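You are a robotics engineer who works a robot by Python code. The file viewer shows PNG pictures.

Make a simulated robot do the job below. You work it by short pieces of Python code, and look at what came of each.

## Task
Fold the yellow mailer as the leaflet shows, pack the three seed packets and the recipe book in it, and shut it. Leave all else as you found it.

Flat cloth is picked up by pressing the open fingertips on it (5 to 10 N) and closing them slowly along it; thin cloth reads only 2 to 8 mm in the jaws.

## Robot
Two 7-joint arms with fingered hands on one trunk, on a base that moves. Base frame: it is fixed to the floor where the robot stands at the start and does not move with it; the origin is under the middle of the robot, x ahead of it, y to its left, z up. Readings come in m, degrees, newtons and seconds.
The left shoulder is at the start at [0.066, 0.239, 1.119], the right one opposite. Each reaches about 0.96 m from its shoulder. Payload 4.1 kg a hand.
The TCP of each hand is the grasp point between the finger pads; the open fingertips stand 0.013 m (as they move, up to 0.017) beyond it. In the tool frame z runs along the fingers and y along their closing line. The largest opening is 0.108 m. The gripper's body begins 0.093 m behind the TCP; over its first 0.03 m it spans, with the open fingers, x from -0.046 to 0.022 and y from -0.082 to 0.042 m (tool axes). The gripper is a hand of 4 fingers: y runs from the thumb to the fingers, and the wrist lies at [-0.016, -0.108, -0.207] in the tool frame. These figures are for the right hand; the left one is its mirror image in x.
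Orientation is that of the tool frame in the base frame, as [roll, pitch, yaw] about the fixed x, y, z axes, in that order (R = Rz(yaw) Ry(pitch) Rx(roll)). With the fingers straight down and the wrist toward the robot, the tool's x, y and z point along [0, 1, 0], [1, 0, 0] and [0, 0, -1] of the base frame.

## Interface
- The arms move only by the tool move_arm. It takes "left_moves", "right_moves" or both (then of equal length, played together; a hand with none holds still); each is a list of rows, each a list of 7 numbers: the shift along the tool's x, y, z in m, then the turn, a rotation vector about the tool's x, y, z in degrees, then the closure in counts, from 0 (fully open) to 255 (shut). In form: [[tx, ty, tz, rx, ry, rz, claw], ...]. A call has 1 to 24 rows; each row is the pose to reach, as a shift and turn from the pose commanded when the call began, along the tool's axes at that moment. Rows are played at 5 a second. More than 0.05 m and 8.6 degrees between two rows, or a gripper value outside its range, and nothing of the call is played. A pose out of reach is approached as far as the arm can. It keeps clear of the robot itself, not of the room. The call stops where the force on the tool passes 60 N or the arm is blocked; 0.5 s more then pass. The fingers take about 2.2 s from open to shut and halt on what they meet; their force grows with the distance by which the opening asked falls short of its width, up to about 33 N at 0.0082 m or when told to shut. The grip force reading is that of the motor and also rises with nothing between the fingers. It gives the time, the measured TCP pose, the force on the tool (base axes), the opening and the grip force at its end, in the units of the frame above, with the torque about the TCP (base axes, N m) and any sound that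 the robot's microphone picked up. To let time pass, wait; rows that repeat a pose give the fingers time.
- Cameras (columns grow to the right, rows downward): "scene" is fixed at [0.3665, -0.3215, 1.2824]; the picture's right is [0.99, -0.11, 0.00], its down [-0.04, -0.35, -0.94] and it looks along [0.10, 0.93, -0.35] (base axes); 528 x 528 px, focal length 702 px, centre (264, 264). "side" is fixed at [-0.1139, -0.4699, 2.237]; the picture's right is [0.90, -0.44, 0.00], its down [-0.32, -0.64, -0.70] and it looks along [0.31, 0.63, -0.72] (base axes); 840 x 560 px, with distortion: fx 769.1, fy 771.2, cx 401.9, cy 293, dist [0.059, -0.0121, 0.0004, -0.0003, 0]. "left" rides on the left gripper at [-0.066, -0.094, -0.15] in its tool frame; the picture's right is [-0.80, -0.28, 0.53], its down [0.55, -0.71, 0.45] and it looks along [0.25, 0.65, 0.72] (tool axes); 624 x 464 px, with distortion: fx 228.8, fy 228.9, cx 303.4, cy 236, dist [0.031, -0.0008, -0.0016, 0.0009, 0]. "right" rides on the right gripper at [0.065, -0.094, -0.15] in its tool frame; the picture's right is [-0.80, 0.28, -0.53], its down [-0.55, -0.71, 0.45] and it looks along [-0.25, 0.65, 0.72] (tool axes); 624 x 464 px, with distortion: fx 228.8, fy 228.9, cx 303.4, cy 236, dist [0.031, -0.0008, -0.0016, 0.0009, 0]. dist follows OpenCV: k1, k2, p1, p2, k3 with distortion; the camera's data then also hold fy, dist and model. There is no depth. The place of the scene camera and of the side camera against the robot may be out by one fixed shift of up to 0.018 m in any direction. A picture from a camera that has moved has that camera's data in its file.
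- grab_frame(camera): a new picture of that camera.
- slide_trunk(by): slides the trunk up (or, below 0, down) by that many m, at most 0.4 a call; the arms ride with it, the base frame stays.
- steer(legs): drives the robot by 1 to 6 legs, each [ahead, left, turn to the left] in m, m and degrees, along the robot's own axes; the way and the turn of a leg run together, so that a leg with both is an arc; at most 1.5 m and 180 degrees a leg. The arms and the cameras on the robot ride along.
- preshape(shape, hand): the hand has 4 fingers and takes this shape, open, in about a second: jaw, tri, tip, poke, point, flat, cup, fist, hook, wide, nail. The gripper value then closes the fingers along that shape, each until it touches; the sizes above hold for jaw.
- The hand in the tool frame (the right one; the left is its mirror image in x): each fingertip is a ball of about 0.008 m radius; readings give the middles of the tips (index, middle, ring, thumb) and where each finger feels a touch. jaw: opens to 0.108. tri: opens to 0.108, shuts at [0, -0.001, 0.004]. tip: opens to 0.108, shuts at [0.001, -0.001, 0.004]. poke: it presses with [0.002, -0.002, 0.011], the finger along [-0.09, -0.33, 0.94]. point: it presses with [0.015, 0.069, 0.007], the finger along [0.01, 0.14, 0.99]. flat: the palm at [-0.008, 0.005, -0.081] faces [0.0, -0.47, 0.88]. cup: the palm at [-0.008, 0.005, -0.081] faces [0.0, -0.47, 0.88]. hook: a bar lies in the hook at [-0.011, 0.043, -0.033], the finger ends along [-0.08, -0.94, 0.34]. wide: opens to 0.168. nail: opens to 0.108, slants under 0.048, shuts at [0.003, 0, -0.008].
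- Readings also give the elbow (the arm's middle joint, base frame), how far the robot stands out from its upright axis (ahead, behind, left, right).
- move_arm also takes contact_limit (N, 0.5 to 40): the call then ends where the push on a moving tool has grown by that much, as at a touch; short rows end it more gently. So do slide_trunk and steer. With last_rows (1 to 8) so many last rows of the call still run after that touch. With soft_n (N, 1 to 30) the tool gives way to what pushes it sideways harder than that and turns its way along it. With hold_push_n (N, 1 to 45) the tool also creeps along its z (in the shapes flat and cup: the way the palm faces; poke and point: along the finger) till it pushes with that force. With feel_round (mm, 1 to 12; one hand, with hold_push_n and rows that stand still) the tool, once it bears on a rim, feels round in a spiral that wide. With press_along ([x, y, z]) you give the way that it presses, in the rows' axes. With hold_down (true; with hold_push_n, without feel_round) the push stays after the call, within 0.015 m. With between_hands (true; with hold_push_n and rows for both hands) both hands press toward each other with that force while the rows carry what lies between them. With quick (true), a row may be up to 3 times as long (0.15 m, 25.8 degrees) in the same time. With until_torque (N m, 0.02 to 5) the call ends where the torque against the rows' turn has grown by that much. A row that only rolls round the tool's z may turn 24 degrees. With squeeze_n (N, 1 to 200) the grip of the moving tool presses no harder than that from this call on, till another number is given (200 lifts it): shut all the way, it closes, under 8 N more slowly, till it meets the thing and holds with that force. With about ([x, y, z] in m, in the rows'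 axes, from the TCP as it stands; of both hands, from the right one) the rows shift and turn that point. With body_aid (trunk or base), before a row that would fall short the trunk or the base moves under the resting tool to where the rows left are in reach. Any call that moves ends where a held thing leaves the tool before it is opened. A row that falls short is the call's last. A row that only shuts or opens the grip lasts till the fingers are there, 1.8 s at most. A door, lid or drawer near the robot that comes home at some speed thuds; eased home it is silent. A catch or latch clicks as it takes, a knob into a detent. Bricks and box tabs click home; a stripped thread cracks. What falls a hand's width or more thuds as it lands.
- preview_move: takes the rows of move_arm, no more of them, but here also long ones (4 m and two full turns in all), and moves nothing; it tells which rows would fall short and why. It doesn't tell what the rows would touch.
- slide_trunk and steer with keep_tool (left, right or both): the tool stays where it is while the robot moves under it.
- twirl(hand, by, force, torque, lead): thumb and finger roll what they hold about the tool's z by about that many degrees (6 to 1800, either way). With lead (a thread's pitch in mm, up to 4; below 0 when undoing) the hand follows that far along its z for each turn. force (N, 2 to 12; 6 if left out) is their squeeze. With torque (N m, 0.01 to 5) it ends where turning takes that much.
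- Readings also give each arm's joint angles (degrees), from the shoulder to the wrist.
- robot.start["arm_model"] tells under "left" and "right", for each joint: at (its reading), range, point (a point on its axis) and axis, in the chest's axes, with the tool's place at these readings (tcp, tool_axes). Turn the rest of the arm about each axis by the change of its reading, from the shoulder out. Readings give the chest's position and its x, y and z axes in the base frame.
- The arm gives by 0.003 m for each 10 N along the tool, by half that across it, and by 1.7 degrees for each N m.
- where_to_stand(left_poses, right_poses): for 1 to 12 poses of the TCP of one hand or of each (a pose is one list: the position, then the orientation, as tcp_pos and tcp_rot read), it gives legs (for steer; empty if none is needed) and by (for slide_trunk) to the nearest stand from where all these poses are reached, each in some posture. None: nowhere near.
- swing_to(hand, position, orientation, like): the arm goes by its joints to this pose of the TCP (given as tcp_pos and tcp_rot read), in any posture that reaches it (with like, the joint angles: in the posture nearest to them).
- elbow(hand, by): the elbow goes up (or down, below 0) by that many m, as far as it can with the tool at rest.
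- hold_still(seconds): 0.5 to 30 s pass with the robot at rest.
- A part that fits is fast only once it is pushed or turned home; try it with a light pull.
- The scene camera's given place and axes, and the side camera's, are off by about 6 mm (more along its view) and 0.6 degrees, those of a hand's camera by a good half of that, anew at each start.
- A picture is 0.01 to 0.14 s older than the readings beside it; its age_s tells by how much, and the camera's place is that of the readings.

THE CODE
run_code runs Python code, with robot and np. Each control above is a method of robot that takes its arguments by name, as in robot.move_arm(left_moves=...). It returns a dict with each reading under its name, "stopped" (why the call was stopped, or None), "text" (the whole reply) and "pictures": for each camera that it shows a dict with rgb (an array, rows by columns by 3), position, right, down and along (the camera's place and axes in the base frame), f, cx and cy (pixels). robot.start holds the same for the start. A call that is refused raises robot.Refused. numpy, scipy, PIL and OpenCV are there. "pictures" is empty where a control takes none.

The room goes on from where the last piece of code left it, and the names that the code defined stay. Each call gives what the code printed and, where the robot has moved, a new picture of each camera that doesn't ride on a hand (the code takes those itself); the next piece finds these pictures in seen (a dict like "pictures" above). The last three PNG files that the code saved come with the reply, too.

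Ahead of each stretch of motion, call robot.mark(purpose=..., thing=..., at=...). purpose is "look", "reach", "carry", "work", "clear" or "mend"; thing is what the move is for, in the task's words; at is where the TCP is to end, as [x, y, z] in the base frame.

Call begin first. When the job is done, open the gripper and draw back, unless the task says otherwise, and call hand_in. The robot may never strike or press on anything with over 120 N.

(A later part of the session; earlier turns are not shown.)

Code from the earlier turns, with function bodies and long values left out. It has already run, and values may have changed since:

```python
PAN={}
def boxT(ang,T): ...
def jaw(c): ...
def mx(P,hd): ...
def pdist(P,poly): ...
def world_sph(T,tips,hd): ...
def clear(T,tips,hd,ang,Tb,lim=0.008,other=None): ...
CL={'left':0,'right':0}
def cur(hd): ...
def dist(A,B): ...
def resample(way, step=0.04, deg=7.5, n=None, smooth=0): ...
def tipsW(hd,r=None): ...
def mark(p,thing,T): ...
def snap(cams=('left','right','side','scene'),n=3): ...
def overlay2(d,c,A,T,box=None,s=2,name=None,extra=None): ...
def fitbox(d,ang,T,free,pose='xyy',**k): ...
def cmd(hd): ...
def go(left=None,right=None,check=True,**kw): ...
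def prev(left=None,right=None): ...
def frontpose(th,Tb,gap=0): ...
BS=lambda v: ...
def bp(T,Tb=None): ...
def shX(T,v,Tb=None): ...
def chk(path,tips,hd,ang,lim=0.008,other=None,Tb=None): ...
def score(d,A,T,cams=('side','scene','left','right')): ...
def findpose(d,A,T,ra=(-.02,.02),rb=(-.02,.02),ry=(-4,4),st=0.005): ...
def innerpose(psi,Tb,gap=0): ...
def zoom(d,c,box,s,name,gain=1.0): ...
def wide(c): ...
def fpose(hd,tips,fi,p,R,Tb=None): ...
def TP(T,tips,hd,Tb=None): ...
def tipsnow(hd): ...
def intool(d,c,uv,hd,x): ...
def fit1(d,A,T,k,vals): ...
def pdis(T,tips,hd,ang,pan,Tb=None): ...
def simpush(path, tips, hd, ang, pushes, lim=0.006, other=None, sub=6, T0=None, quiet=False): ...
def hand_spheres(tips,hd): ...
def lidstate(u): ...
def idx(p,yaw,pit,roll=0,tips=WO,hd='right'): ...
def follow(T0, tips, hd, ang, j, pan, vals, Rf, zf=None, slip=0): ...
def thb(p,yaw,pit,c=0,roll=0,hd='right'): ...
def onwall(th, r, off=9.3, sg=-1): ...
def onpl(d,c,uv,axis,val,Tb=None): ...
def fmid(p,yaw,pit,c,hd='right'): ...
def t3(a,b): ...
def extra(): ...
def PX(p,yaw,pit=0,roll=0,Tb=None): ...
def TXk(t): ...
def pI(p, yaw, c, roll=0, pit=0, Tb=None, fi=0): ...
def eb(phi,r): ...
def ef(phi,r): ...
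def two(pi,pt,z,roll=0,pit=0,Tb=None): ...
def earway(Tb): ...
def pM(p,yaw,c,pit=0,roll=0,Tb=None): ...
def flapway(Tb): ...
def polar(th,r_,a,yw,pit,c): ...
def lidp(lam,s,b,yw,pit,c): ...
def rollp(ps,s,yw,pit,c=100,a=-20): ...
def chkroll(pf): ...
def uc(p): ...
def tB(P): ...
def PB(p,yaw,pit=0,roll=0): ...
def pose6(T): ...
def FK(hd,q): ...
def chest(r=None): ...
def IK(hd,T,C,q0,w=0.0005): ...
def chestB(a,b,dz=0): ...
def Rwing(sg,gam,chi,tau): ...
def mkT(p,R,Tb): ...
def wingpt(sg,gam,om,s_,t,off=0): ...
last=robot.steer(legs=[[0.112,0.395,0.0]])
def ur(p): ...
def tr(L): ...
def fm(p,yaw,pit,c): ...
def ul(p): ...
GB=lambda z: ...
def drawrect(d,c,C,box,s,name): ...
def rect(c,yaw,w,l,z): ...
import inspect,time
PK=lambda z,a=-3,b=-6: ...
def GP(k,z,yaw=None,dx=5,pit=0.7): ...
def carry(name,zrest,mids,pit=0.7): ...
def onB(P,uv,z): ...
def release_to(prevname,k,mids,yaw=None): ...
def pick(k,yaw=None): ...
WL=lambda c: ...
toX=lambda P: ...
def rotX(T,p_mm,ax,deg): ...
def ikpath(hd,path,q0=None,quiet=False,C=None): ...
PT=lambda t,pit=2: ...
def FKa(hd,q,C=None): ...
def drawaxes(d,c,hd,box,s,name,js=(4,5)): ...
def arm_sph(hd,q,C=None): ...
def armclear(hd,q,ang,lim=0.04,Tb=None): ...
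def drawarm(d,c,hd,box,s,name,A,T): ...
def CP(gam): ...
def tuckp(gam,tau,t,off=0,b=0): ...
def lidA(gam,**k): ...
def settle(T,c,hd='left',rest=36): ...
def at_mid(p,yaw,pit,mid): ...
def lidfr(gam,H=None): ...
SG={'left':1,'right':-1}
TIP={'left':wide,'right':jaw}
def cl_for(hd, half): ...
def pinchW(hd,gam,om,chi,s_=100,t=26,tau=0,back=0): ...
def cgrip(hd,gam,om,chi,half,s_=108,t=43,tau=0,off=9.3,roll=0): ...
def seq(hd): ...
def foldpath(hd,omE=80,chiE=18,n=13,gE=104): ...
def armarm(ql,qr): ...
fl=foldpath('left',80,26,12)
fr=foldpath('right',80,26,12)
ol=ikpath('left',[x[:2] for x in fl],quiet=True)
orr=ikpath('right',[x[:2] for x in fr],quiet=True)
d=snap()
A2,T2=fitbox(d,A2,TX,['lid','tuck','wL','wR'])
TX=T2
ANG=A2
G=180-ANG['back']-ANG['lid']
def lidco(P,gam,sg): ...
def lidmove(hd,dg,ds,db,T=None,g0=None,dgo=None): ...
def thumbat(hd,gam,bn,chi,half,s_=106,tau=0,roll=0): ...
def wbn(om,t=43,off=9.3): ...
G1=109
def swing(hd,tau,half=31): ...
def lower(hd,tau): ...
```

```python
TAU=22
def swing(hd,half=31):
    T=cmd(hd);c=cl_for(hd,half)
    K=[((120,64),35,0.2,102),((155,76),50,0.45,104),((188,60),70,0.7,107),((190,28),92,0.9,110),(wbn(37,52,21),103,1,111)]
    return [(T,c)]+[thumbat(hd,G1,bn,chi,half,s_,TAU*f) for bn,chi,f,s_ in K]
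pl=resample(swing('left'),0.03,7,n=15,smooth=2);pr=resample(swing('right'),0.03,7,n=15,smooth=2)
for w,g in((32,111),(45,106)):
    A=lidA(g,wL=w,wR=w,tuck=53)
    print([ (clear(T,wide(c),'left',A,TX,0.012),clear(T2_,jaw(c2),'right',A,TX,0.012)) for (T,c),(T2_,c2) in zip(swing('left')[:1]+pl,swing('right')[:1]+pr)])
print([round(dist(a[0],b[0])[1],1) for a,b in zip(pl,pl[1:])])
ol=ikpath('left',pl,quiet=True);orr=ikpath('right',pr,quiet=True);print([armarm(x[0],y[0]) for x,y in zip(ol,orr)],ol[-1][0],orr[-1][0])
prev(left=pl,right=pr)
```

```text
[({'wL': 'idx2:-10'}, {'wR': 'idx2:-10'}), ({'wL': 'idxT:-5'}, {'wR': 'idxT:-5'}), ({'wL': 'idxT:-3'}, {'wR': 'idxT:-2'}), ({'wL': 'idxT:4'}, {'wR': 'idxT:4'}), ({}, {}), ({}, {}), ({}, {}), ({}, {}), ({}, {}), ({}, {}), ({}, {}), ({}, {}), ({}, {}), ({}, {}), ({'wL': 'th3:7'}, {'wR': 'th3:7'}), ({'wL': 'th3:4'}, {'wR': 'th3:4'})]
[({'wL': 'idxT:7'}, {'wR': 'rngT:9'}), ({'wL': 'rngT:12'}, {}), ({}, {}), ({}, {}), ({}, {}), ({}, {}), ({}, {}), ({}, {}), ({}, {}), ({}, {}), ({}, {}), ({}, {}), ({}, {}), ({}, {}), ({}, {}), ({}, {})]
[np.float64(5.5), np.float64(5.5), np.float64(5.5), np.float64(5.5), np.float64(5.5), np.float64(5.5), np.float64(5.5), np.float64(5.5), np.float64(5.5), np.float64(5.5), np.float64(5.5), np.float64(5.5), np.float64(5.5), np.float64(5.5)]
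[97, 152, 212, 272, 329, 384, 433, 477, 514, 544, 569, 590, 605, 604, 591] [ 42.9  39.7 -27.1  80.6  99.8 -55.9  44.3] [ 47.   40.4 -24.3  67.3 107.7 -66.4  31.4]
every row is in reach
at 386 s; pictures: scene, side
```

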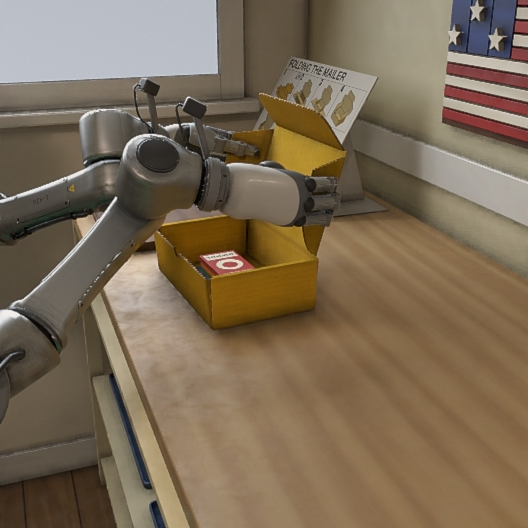

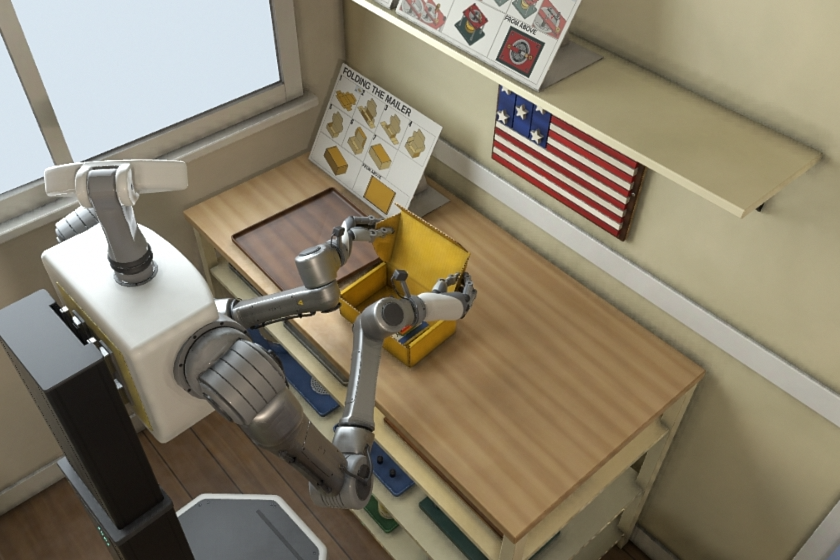

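```python
def swing(hd,half=31):
    T=cmd(hd);c=cl_for(hd,half)
    K=[((112,40),30,0.08,101),((135,64),38,0.25,102),((160,74),52,0.45,104),((188,60),70,0.7,107),((190,28),92,0.9,110),(wbn(37,52,22),103,1,111)]
    return [(T,c)]+[thumbat(hd,G1,bn,chi,half,s_,TAU*f) for bn,chi,f,s_ in K]
pl=resample(swing('left'),0.03,7,n=15,smooth=2);pr=resample(swing('right'),0.03,7,n=15,smooth=2)
A=lidA(109,wL=40,wR=37,tuck=53)
print([ (clear(T,wide(c),'left',A,TX,0.012),clear(T2_,jaw(c2),'right',A,TX,0.012)) for (T,c),(T2_,c2) in zip(pl,pr)])
mark('reach','wings of the mailer lid',pl[-1][0])
r=go(left=[(cmd('left'),pl[0][1])],right=[(cmd('right'),pr[0][1])],squeeze_n=200)
r=go(left=pl,right=pr)
extra();time.sleep(0.8);d=snap()
A2=fit1(d,lidA(109,wL=38,wR=38),TX,'wL',np.arange(20,70,3.));A2=fit1(d,A2,TX,'wR',np.arange(20,70,3.))
A2,T2=fitbox(d,A2,TX,['lid','tuck','wL','wR'])
overlay2(d,'left',A2,T2,None,2,'left.png');overlay2(d,'right',A2,T2,None,2,'right.png')
```

```text
[({}, {}), ({}, {}), ({}, {}), ({}, {}), ({}, {}), ({}, {}), ({}, {}), ({}, {}), ({}, {}), ({}, {}), ({}, {}), ({}, {}), ({}, {}), ({}, {}), ({}, {})]
t 388.0 stopped: None {'left_mean force': [-0.9, 2.53, -0.11], 'right_mean force': [0.97, -2.73, -0.66], "left joints allow a turn about the tool's z of": [360.0, -30.0], "right joints allow a turn about the tool's z of": [80.0, -360.0], 'stops so far': '1, the hardest at 62 N'}
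  left B [120.3 368.7 175.6] F [ 1.2  0.9 -0.2] M [-0.  0.  0.] w 0.0455 g 0.1 q [ 18   7 -37 103 -47 -68 147] elb [-0.3  0.6  0.1] {'left_touch': [[-0.0104, 0.0337, -0.0302], None, None, None]}
  right B [125.7 139.5 174.8] F [ 0.  -0.9 -0.4] M [0. 0. 0.] w 0.0475 g 0.1 q [ 15  13 -30 108 -38 -60 141] elb [-0.4 -0.   0.1] {'right_touch': [[0.011, 0.0348, -0.0289], None, None, None]}
t 392.2 stopped: None {"left joints allow a turn about the tool's z of": [70.0, -90.0], "right joints allow a turn about the tool's z of": [80.0, -40.0], 'stops so far': '1, the hardest at 62 N'}
  left B [170.4 414.8 172.8] F [-0.3  0.1 -0.5] M [ 0.  0. -0.] w 0.0453 g 0.3 q [ 45  44 -34  82 105 -51  44] elb [-0.2  0.7  0.3] {}
  right B [179.4 100.1 171.9] F [-0.7 -0.4  0.2] M [ 0. -0.  0.] w 0.047 g 0.0 q [ 48  43 -29  68 113 -63  30] elb [-0.2 -0.2  0.3] {}
['t: 392.2', 'stops so far: 1, the hardest at 62 N']
box [ 36.7 252.1   0. ] rpy [0.  0.  1.2] {'lid': (-17.3, 0), 'tuck': (54.2, 169), 'wL': (36.7, 87), 'wR': (34.4, 87)} res 0.47
at 392 s; pictures: scene, side, left.png, right.png
```

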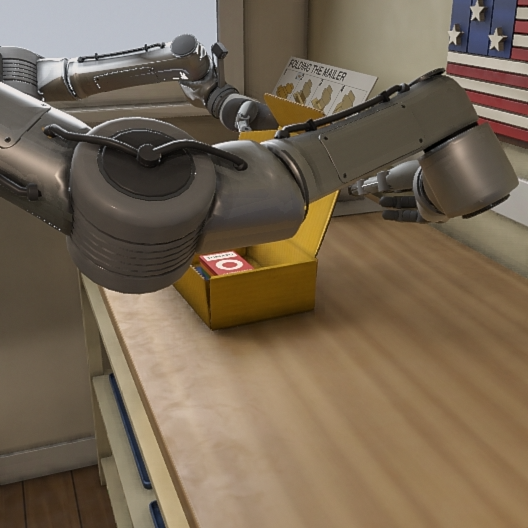

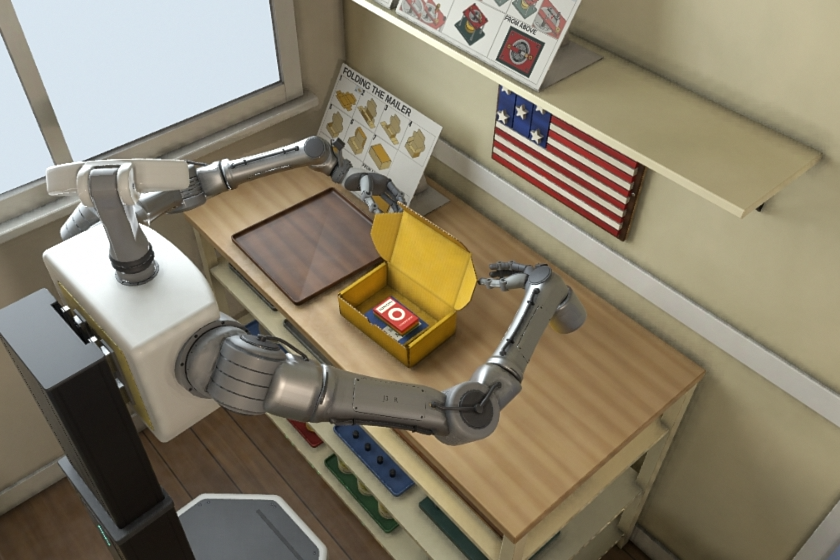

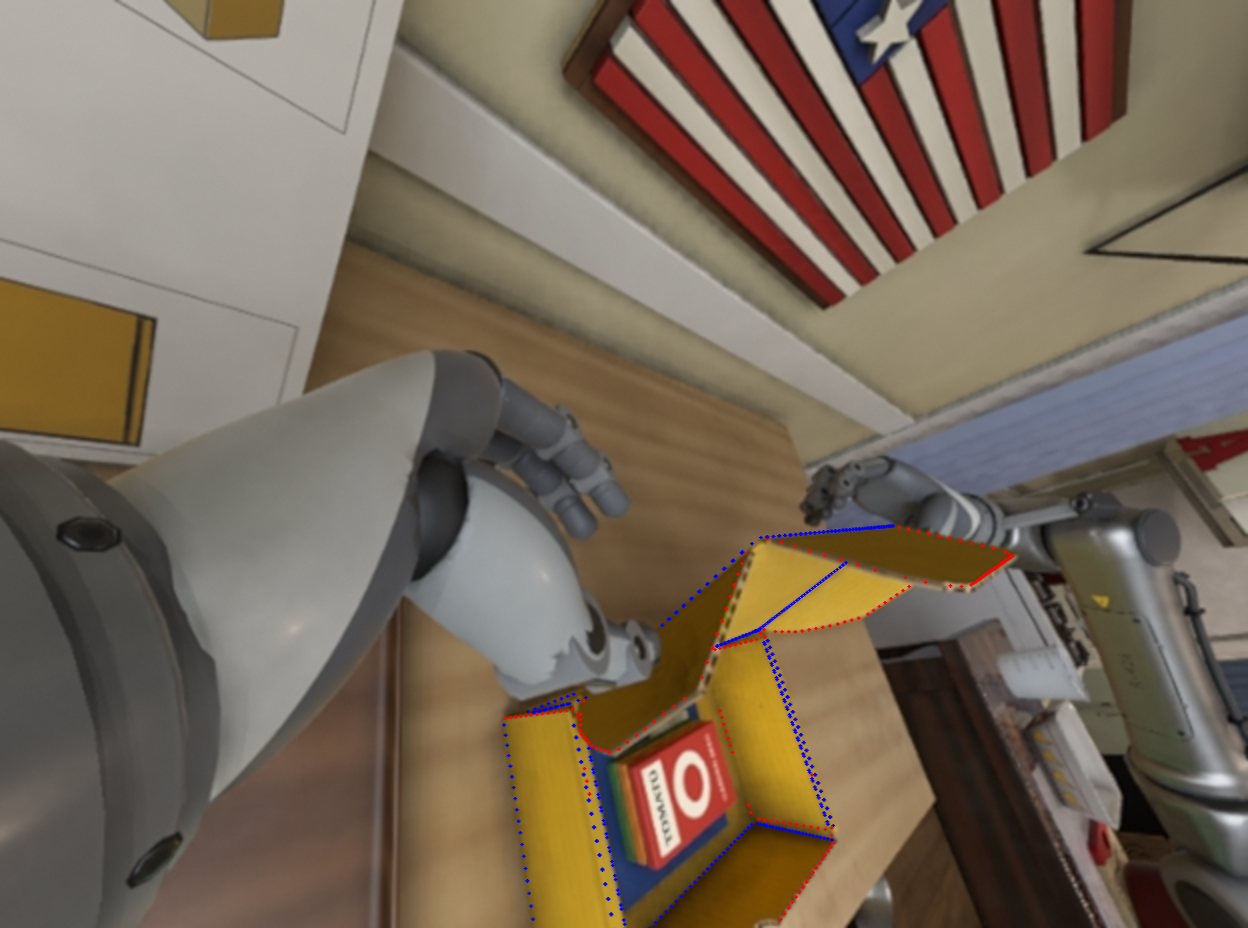

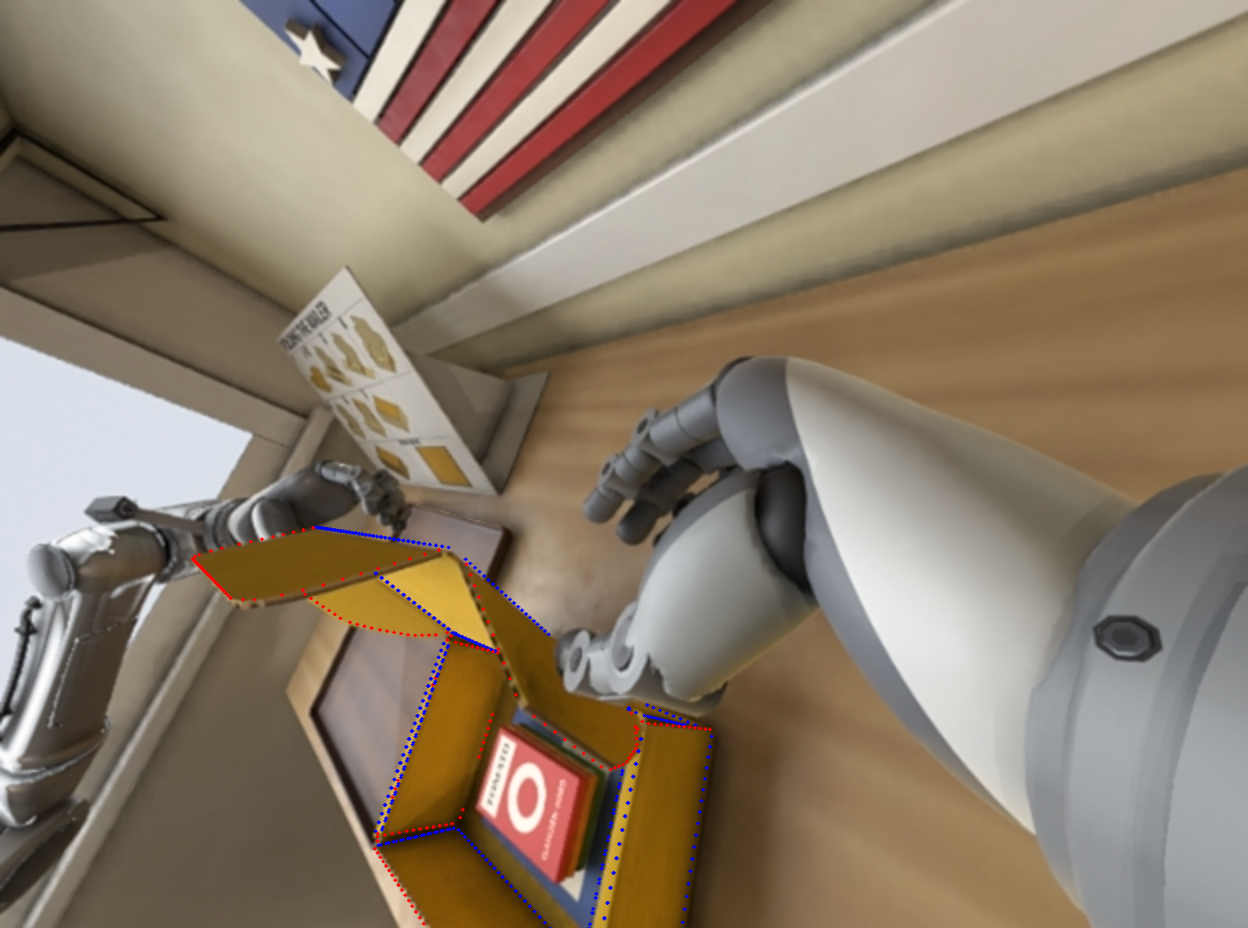

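```python
TX=T2;ANG=A2;G=180-ANG['back']-ANG['lid'];print(G)
for hd in('left','right'): print(hd,[lidco(p,G,SG[hd]).round(0) for p in tipsW(hd)],np.array(last[hd+'_fingertips'])*1000,TIP[hd](CL[hd])*1000)
def dig(T,c,hd,A):
    N,P,r=world_sph(T,TIP[hd](c),hd);Ts=boxT(A,TX);o={}
    for pan,ns in(('lid',('idxT','midT','rngT','idx2')),('wL' if hd=='left' else 'wR',('th3','th2'))):
        Ti=np.linalg.inv(Ts[pan]);dd=pdist(P@Ti[:3,:3].T+Ti[:3,3],PAN[pan][1])-r
        for n in ns:o[n]=round(dd[N==n].min()*1000)
    return o
HF=28.5
def pushW(hd):
    out=[]
    for u in np.linspace(0,1,11):
        om=36+(103-36)*u;g=G-4*u
        T,c=thumbat(hd,g,wbn(om,51-9*u),103+9*u,HF,111-1.5*u,TAU);out.append((T,round(c),om,g))
    return out
wl=pushW('left');wr_=pushW('right')
for a,b in zip(wl,wr_):
    A=lidA(a[3],wL=a[2],wR=b[2]);print(round(a[2]),dig(a[0],a[1],'left',A),dig(b[0],b[1],'right',A),{k:v for k,v in clear(a[0],wide(a[1]),'left',A,TX,0.02).items() if k not in('lid','wL')})
prev(left=[x[:2] for x in wl],right=[x[:2] for x in wr_])
```

```text
110.9138852017688
left [array([122., 145., -44.]), array([104., 153., -47.]), array([ 90., 163., -50.]), array([110., 165.,  14.])] [[ -9.5  30.2   5.1]
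 [ 10.3  31.2   4. ]
 [ 27.4  32.    0.4]
 [  2.3 -30.8   2.9]] [[  9.   30.7   4. ]
 [-10.   31.1   4. ]
 [-28.   31.1   0. ]
 [ -2.4 -31.2   2.6]]
right [array([123., 141., -47.]), array([105., 148., -49.]), array([ 90., 157., -52.]), array([109., 161.,  11.])] [[  9.3  30.6   3.7]
 [ -9.7  30.6   4.2]
 [-27.9  30.7   0.6]
 [ -3.7 -30.7   3.2]] [[  9.   30.7   4. ]
 [-10.   31.1   4. ]
 [-28.   31.1   0. ]
 [ -2.4 -31.2   2.6]]
36 {'idxT': 34, 'midT': 40, 'rngT': 49, 'idx2': 50, 'th3': 0, 'th2': 8} {'idxT': 34, 'midT': 40, 'rngT': 49, 'idx2': 50, 'th3': 0, 'th2': 8} {}
43 {'idxT': 27, 'midT': 33, 'rngT': 43, 'idx2': 43, 'th3': 0, 'th2': 9} {'idxT': 27, 'midT': 33, 'rngT': 43, 'idx2': 44, 'th3': 0, 'th2': 9} {}
49 {'idxT': 20, 'midT': 27, 'rngT': 36, 'idx2': 37, 'th3': 0, 'th2': 11} {'idxT': 21, 'midT': 27, 'rngT': 36, 'idx2': 37, 'th3': 0, 'th2': 11} {}
56 {'idxT': 14, 'midT': 20, 'rngT': 30, 'idx2': 30, 'th3': 0, 'th2': 13} {'idxT': 14, 'midT': 20, 'rngT': 30, 'idx2': 31, 'th3': 0, 'th2': 13} {}
63 {'idxT': 8, 'midT': 14, 'rngT': 23, 'idx2': 25, 'th3': 0, 'th2': 15} {'idxT': 8, 'midT': 14, 'rngT': 23, 'idx2': 25, 'th3': 0, 'th2': 15} {}
70 {'idxT': 4, 'midT': 9, 'rngT': 17, 'idx2': 19, 'th3': 0, 'th2': 16} {'idxT': 4, 'midT': 9, 'rngT': 17, 'idx2': 19, 'th3': 0, 'th2': 16} {}
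76 {'idxT': 1, 'midT': 4, 'rngT': 12, 'idx2': 15, 'th3': 0, 'th2': 18} {'idxT': 1, 'midT': 4, 'rngT': 12, 'idx2': 15, 'th3': 0, 'th2': 18} {}
83 {'idxT': 0, 'midT': 2, 'rngT': 8, 'idx2': 13, 'th3': 0, 'th2': 18} {'idxT': 0, 'midT': 2, 'rngT': 8, 'idx2': 13, 'th3': 0, 'th2': 18} {}
90 {'idxT': -1, 'midT': 2, 'rngT': 5, 'idx2': 12, 'th3': 0, 'th2': 19} {'idxT': -1, 'midT': 2, 'rngT': 5, 'idx2': 12, 'th3': 0, 'th2': 19} {}
96 {'idxT': -2, 'midT': 1, 'rngT': 5, 'idx2': 12, 'th3': 0, 'th2': 19} {'idxT': -1, 'midT': 1, 'rngT': 5, 'idx2': 12, 'th3': 0, 'th2': 19} {}
103 {'idxT': -1, 'midT': 2, 'rngT': 6, 'idx2': 12, 'th3': 0, 'th2': 19} {'idxT': -1, 'midT': 2, 'rngT': 6, 'idx2': 12, 'th3': 0, 'th2': 19} {}
every row is in reach
at 392 s; pictures: scene, side
```

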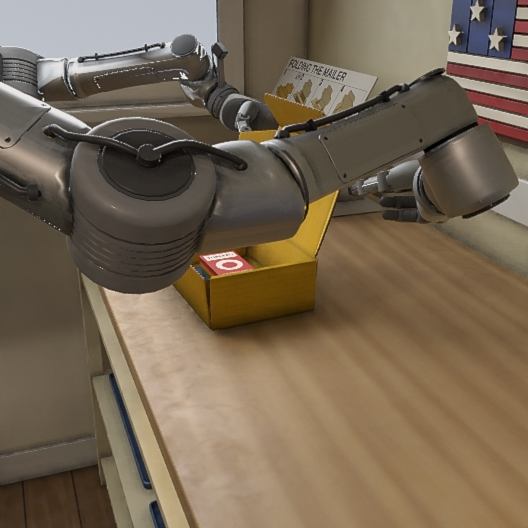

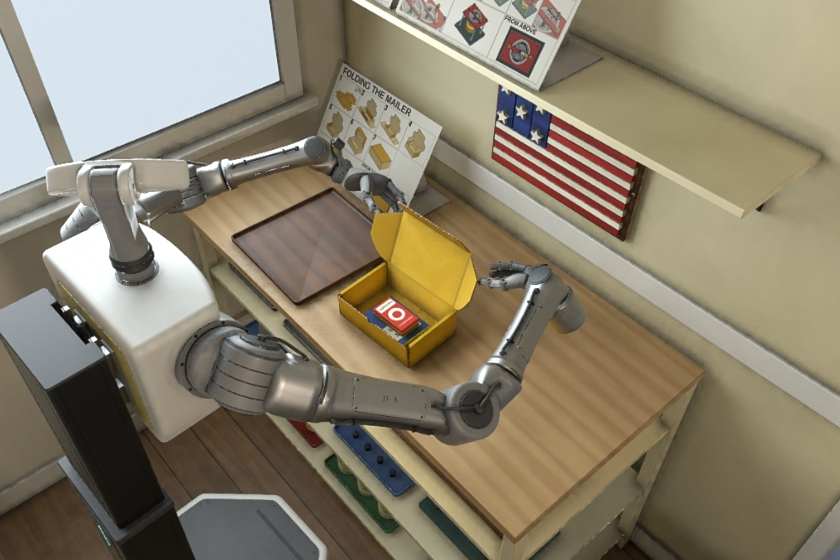

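```python
HF=29.3
def pushW(hd):
    out=[]
    for u in np.linspace(0,1,10):
        om=36+(103-36)*u;g=G-3*u
        T,c=thumbat(hd,g,wbn(om,51-9*u),103+10*u*u,HF,111-2.5*u,TAU);out.append((T,round(c),om,g))
    return out
wl=pushW('left');wr_=pushW('right')
mark('work','wings of the mailer lid',wl[-1][0])
r=go(left=[x[:2] for x in wl],right=[x[:2] for x in wr_])
extra();time.sleep(0.7);d=snap()
A2=fit1(d,lidA(107,wL=95,wR=95),TX,'wL',np.arange(50,120,3.));A2=fit1(d,A2,TX,'wR',np.arange(50,120,3.))
A2,T2=fitbox(d,A2,TX,['lid','tuck','wL','wR'])
overlay2(d,'left',A2,T2,None,2,'left.png');overlay2(d,'right',A2,T2,None,2,'right.png')
```

```text
t 394.7 stopped: None {"left joints allow a turn about the tool's z of": [70.0, -100.0], "right joints allow a turn about the tool's z of": [90.0, -50.0], 'stops so far': '1, the hardest at 62 N'}
  left B [136.2 356.6 182.9] F [0.1 9.6 1. ] M [-0.1  0.1 -0.4] w 0.046 g 0.0 q [ 46  38 -33  81 109 -56  37] elb [-0.2  0.7  0.2] {'left_touch': [None, None, None, [0.0003, -0.0401, 0.0133]]}
  right B [140.2 152.3 181.1] F [ 0.9 -9.6  1.9] M [0.1 0.1 0.4] w 0.0468 g 0.2 q [ 48  41 -30  72 117 -67  27] elb [-0.2 -0.1  0.3] {'right_touch': [None, None, None, [-0.0001, -0.0416, 0.0131]]}
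['t: 394.7', 'stops so far: 1, the hardest at 62 N']
box [ 15.6 250.    0. ] rpy [0.  0.  1.4] {'lid': (-19.5, 0), 'tuck': (53.1, 7), 'wL': (40.3, 28), 'wR': (41.0, 32)} res 0.75
at 395 s; pictures: scene, side, left.png, right.png
```

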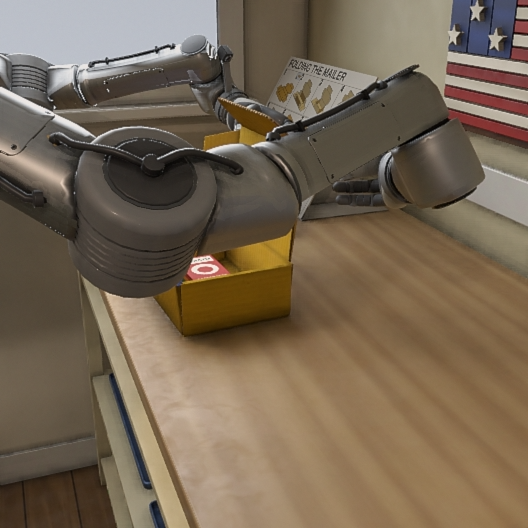

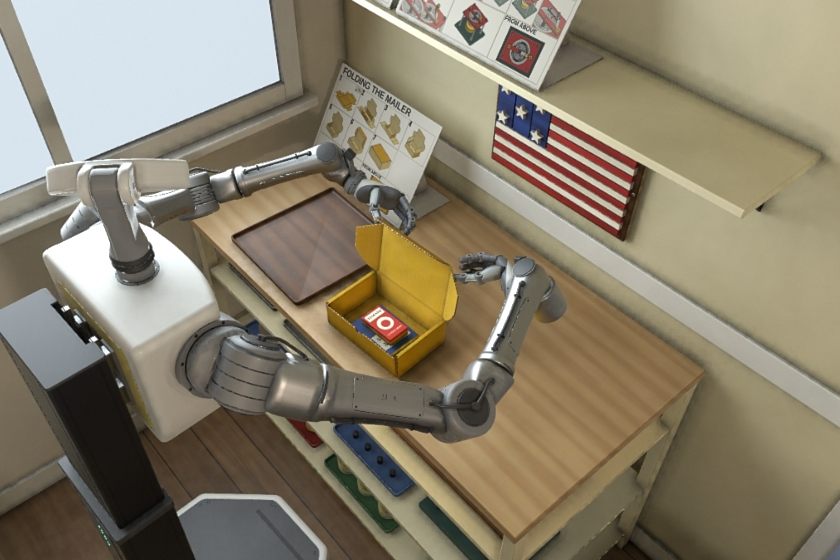

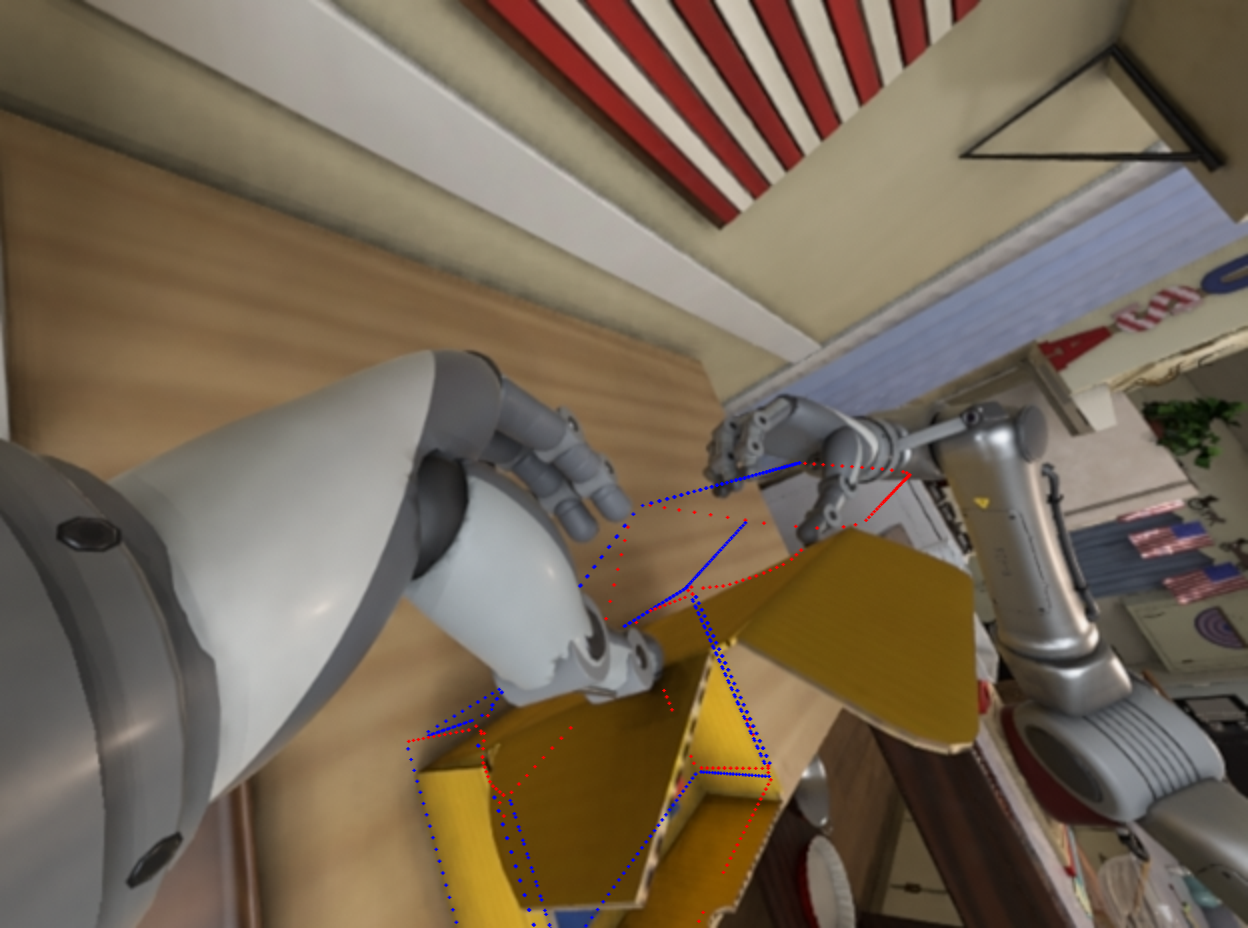

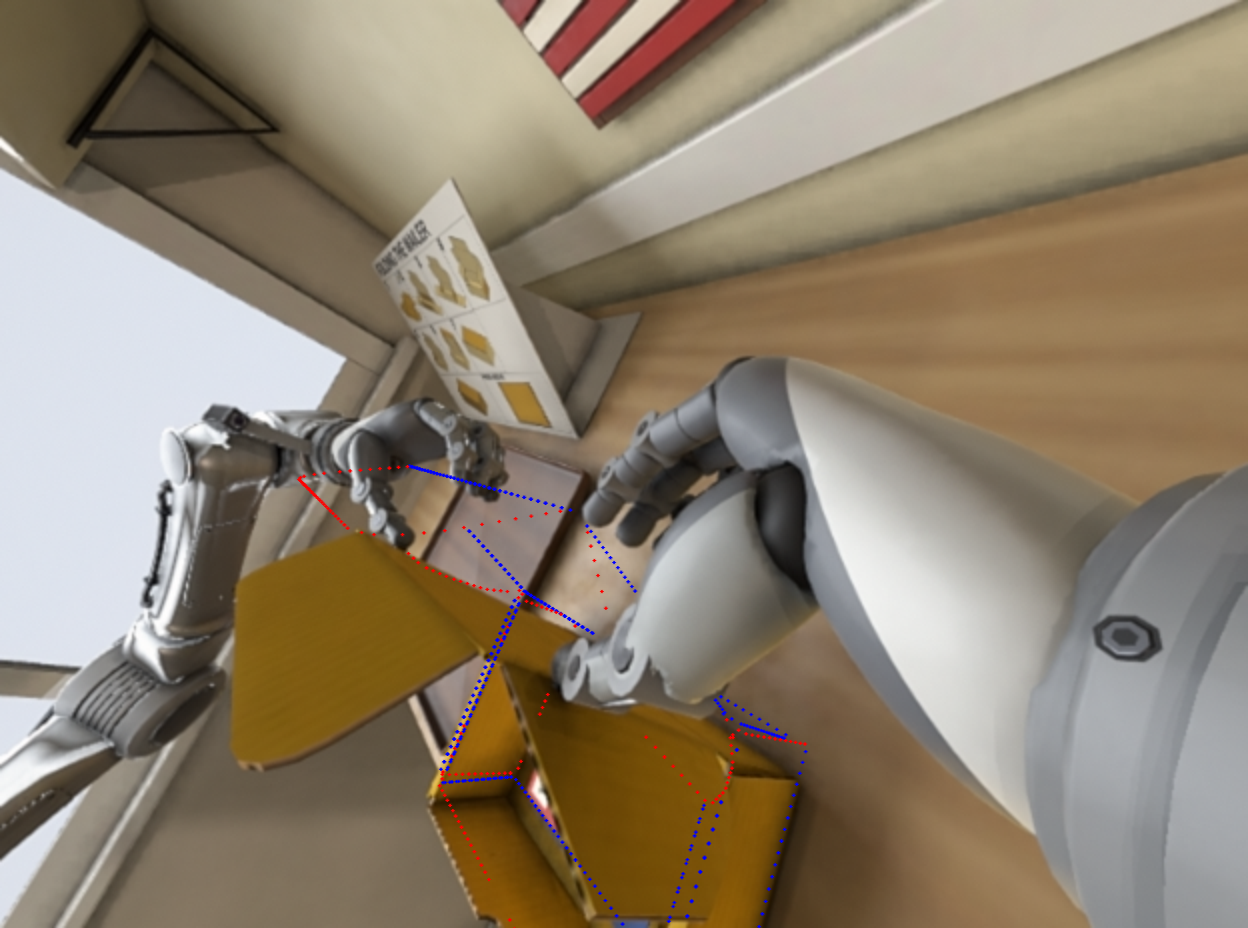

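```python
best=None
for da in np.arange(-55,-15,5.):
    for g in np.arange(85,112,4.):
        Tt=shX(TX,(da/1000,0,0));A=lidA(g,wL=45,wR=45,tuck=54);s=score(d,A,Tt)
        if best is None or s>best[0]:best=(s,da,g,A,Tt)
print(best[:3])
A2,T2=best[3:]
A2=fit1(d,A2,T2,'wL',np.arange(20,90,3.));A2=fit1(d,A2,T2,'wR',np.arange(20,90,3.))
A2,T2=fitbox(d,A2,T2,['lid','tuck','wL','wR']);A2,T2=fitbox(d,A2,T2,['lid','tuck','wL','wR'])
overlay2(d,'left',A2,T2,None,2,'left.png');overlay2(d,'right',A2,T2,None,2,'right.png');overlay2(d,'side',A2,T2,(300,180,500,390),5,'s.png')
```

```text
(np.float64(77.51438673191787), np.float64(-35.0), np.float64(97.0))
box [ -3.1 249.5   0. ] rpy [0. 0. 1.] {'lid': (-5.6, 0), 'tuck': (54.1, 170), 'wL': (34.7, 65), 'wR': (31.9, 52)} res 0.55
box [ -3.1 249.5   0. ] rpy [0. 0. 1.] {'lid': (-5.6, 0), 'tuck': (54.1, 170), 'wL': (34.7, 65), 'wR': (31.9, 52)} res 0.55
at 395 s; pictures: left.png, right.png, s.png
```

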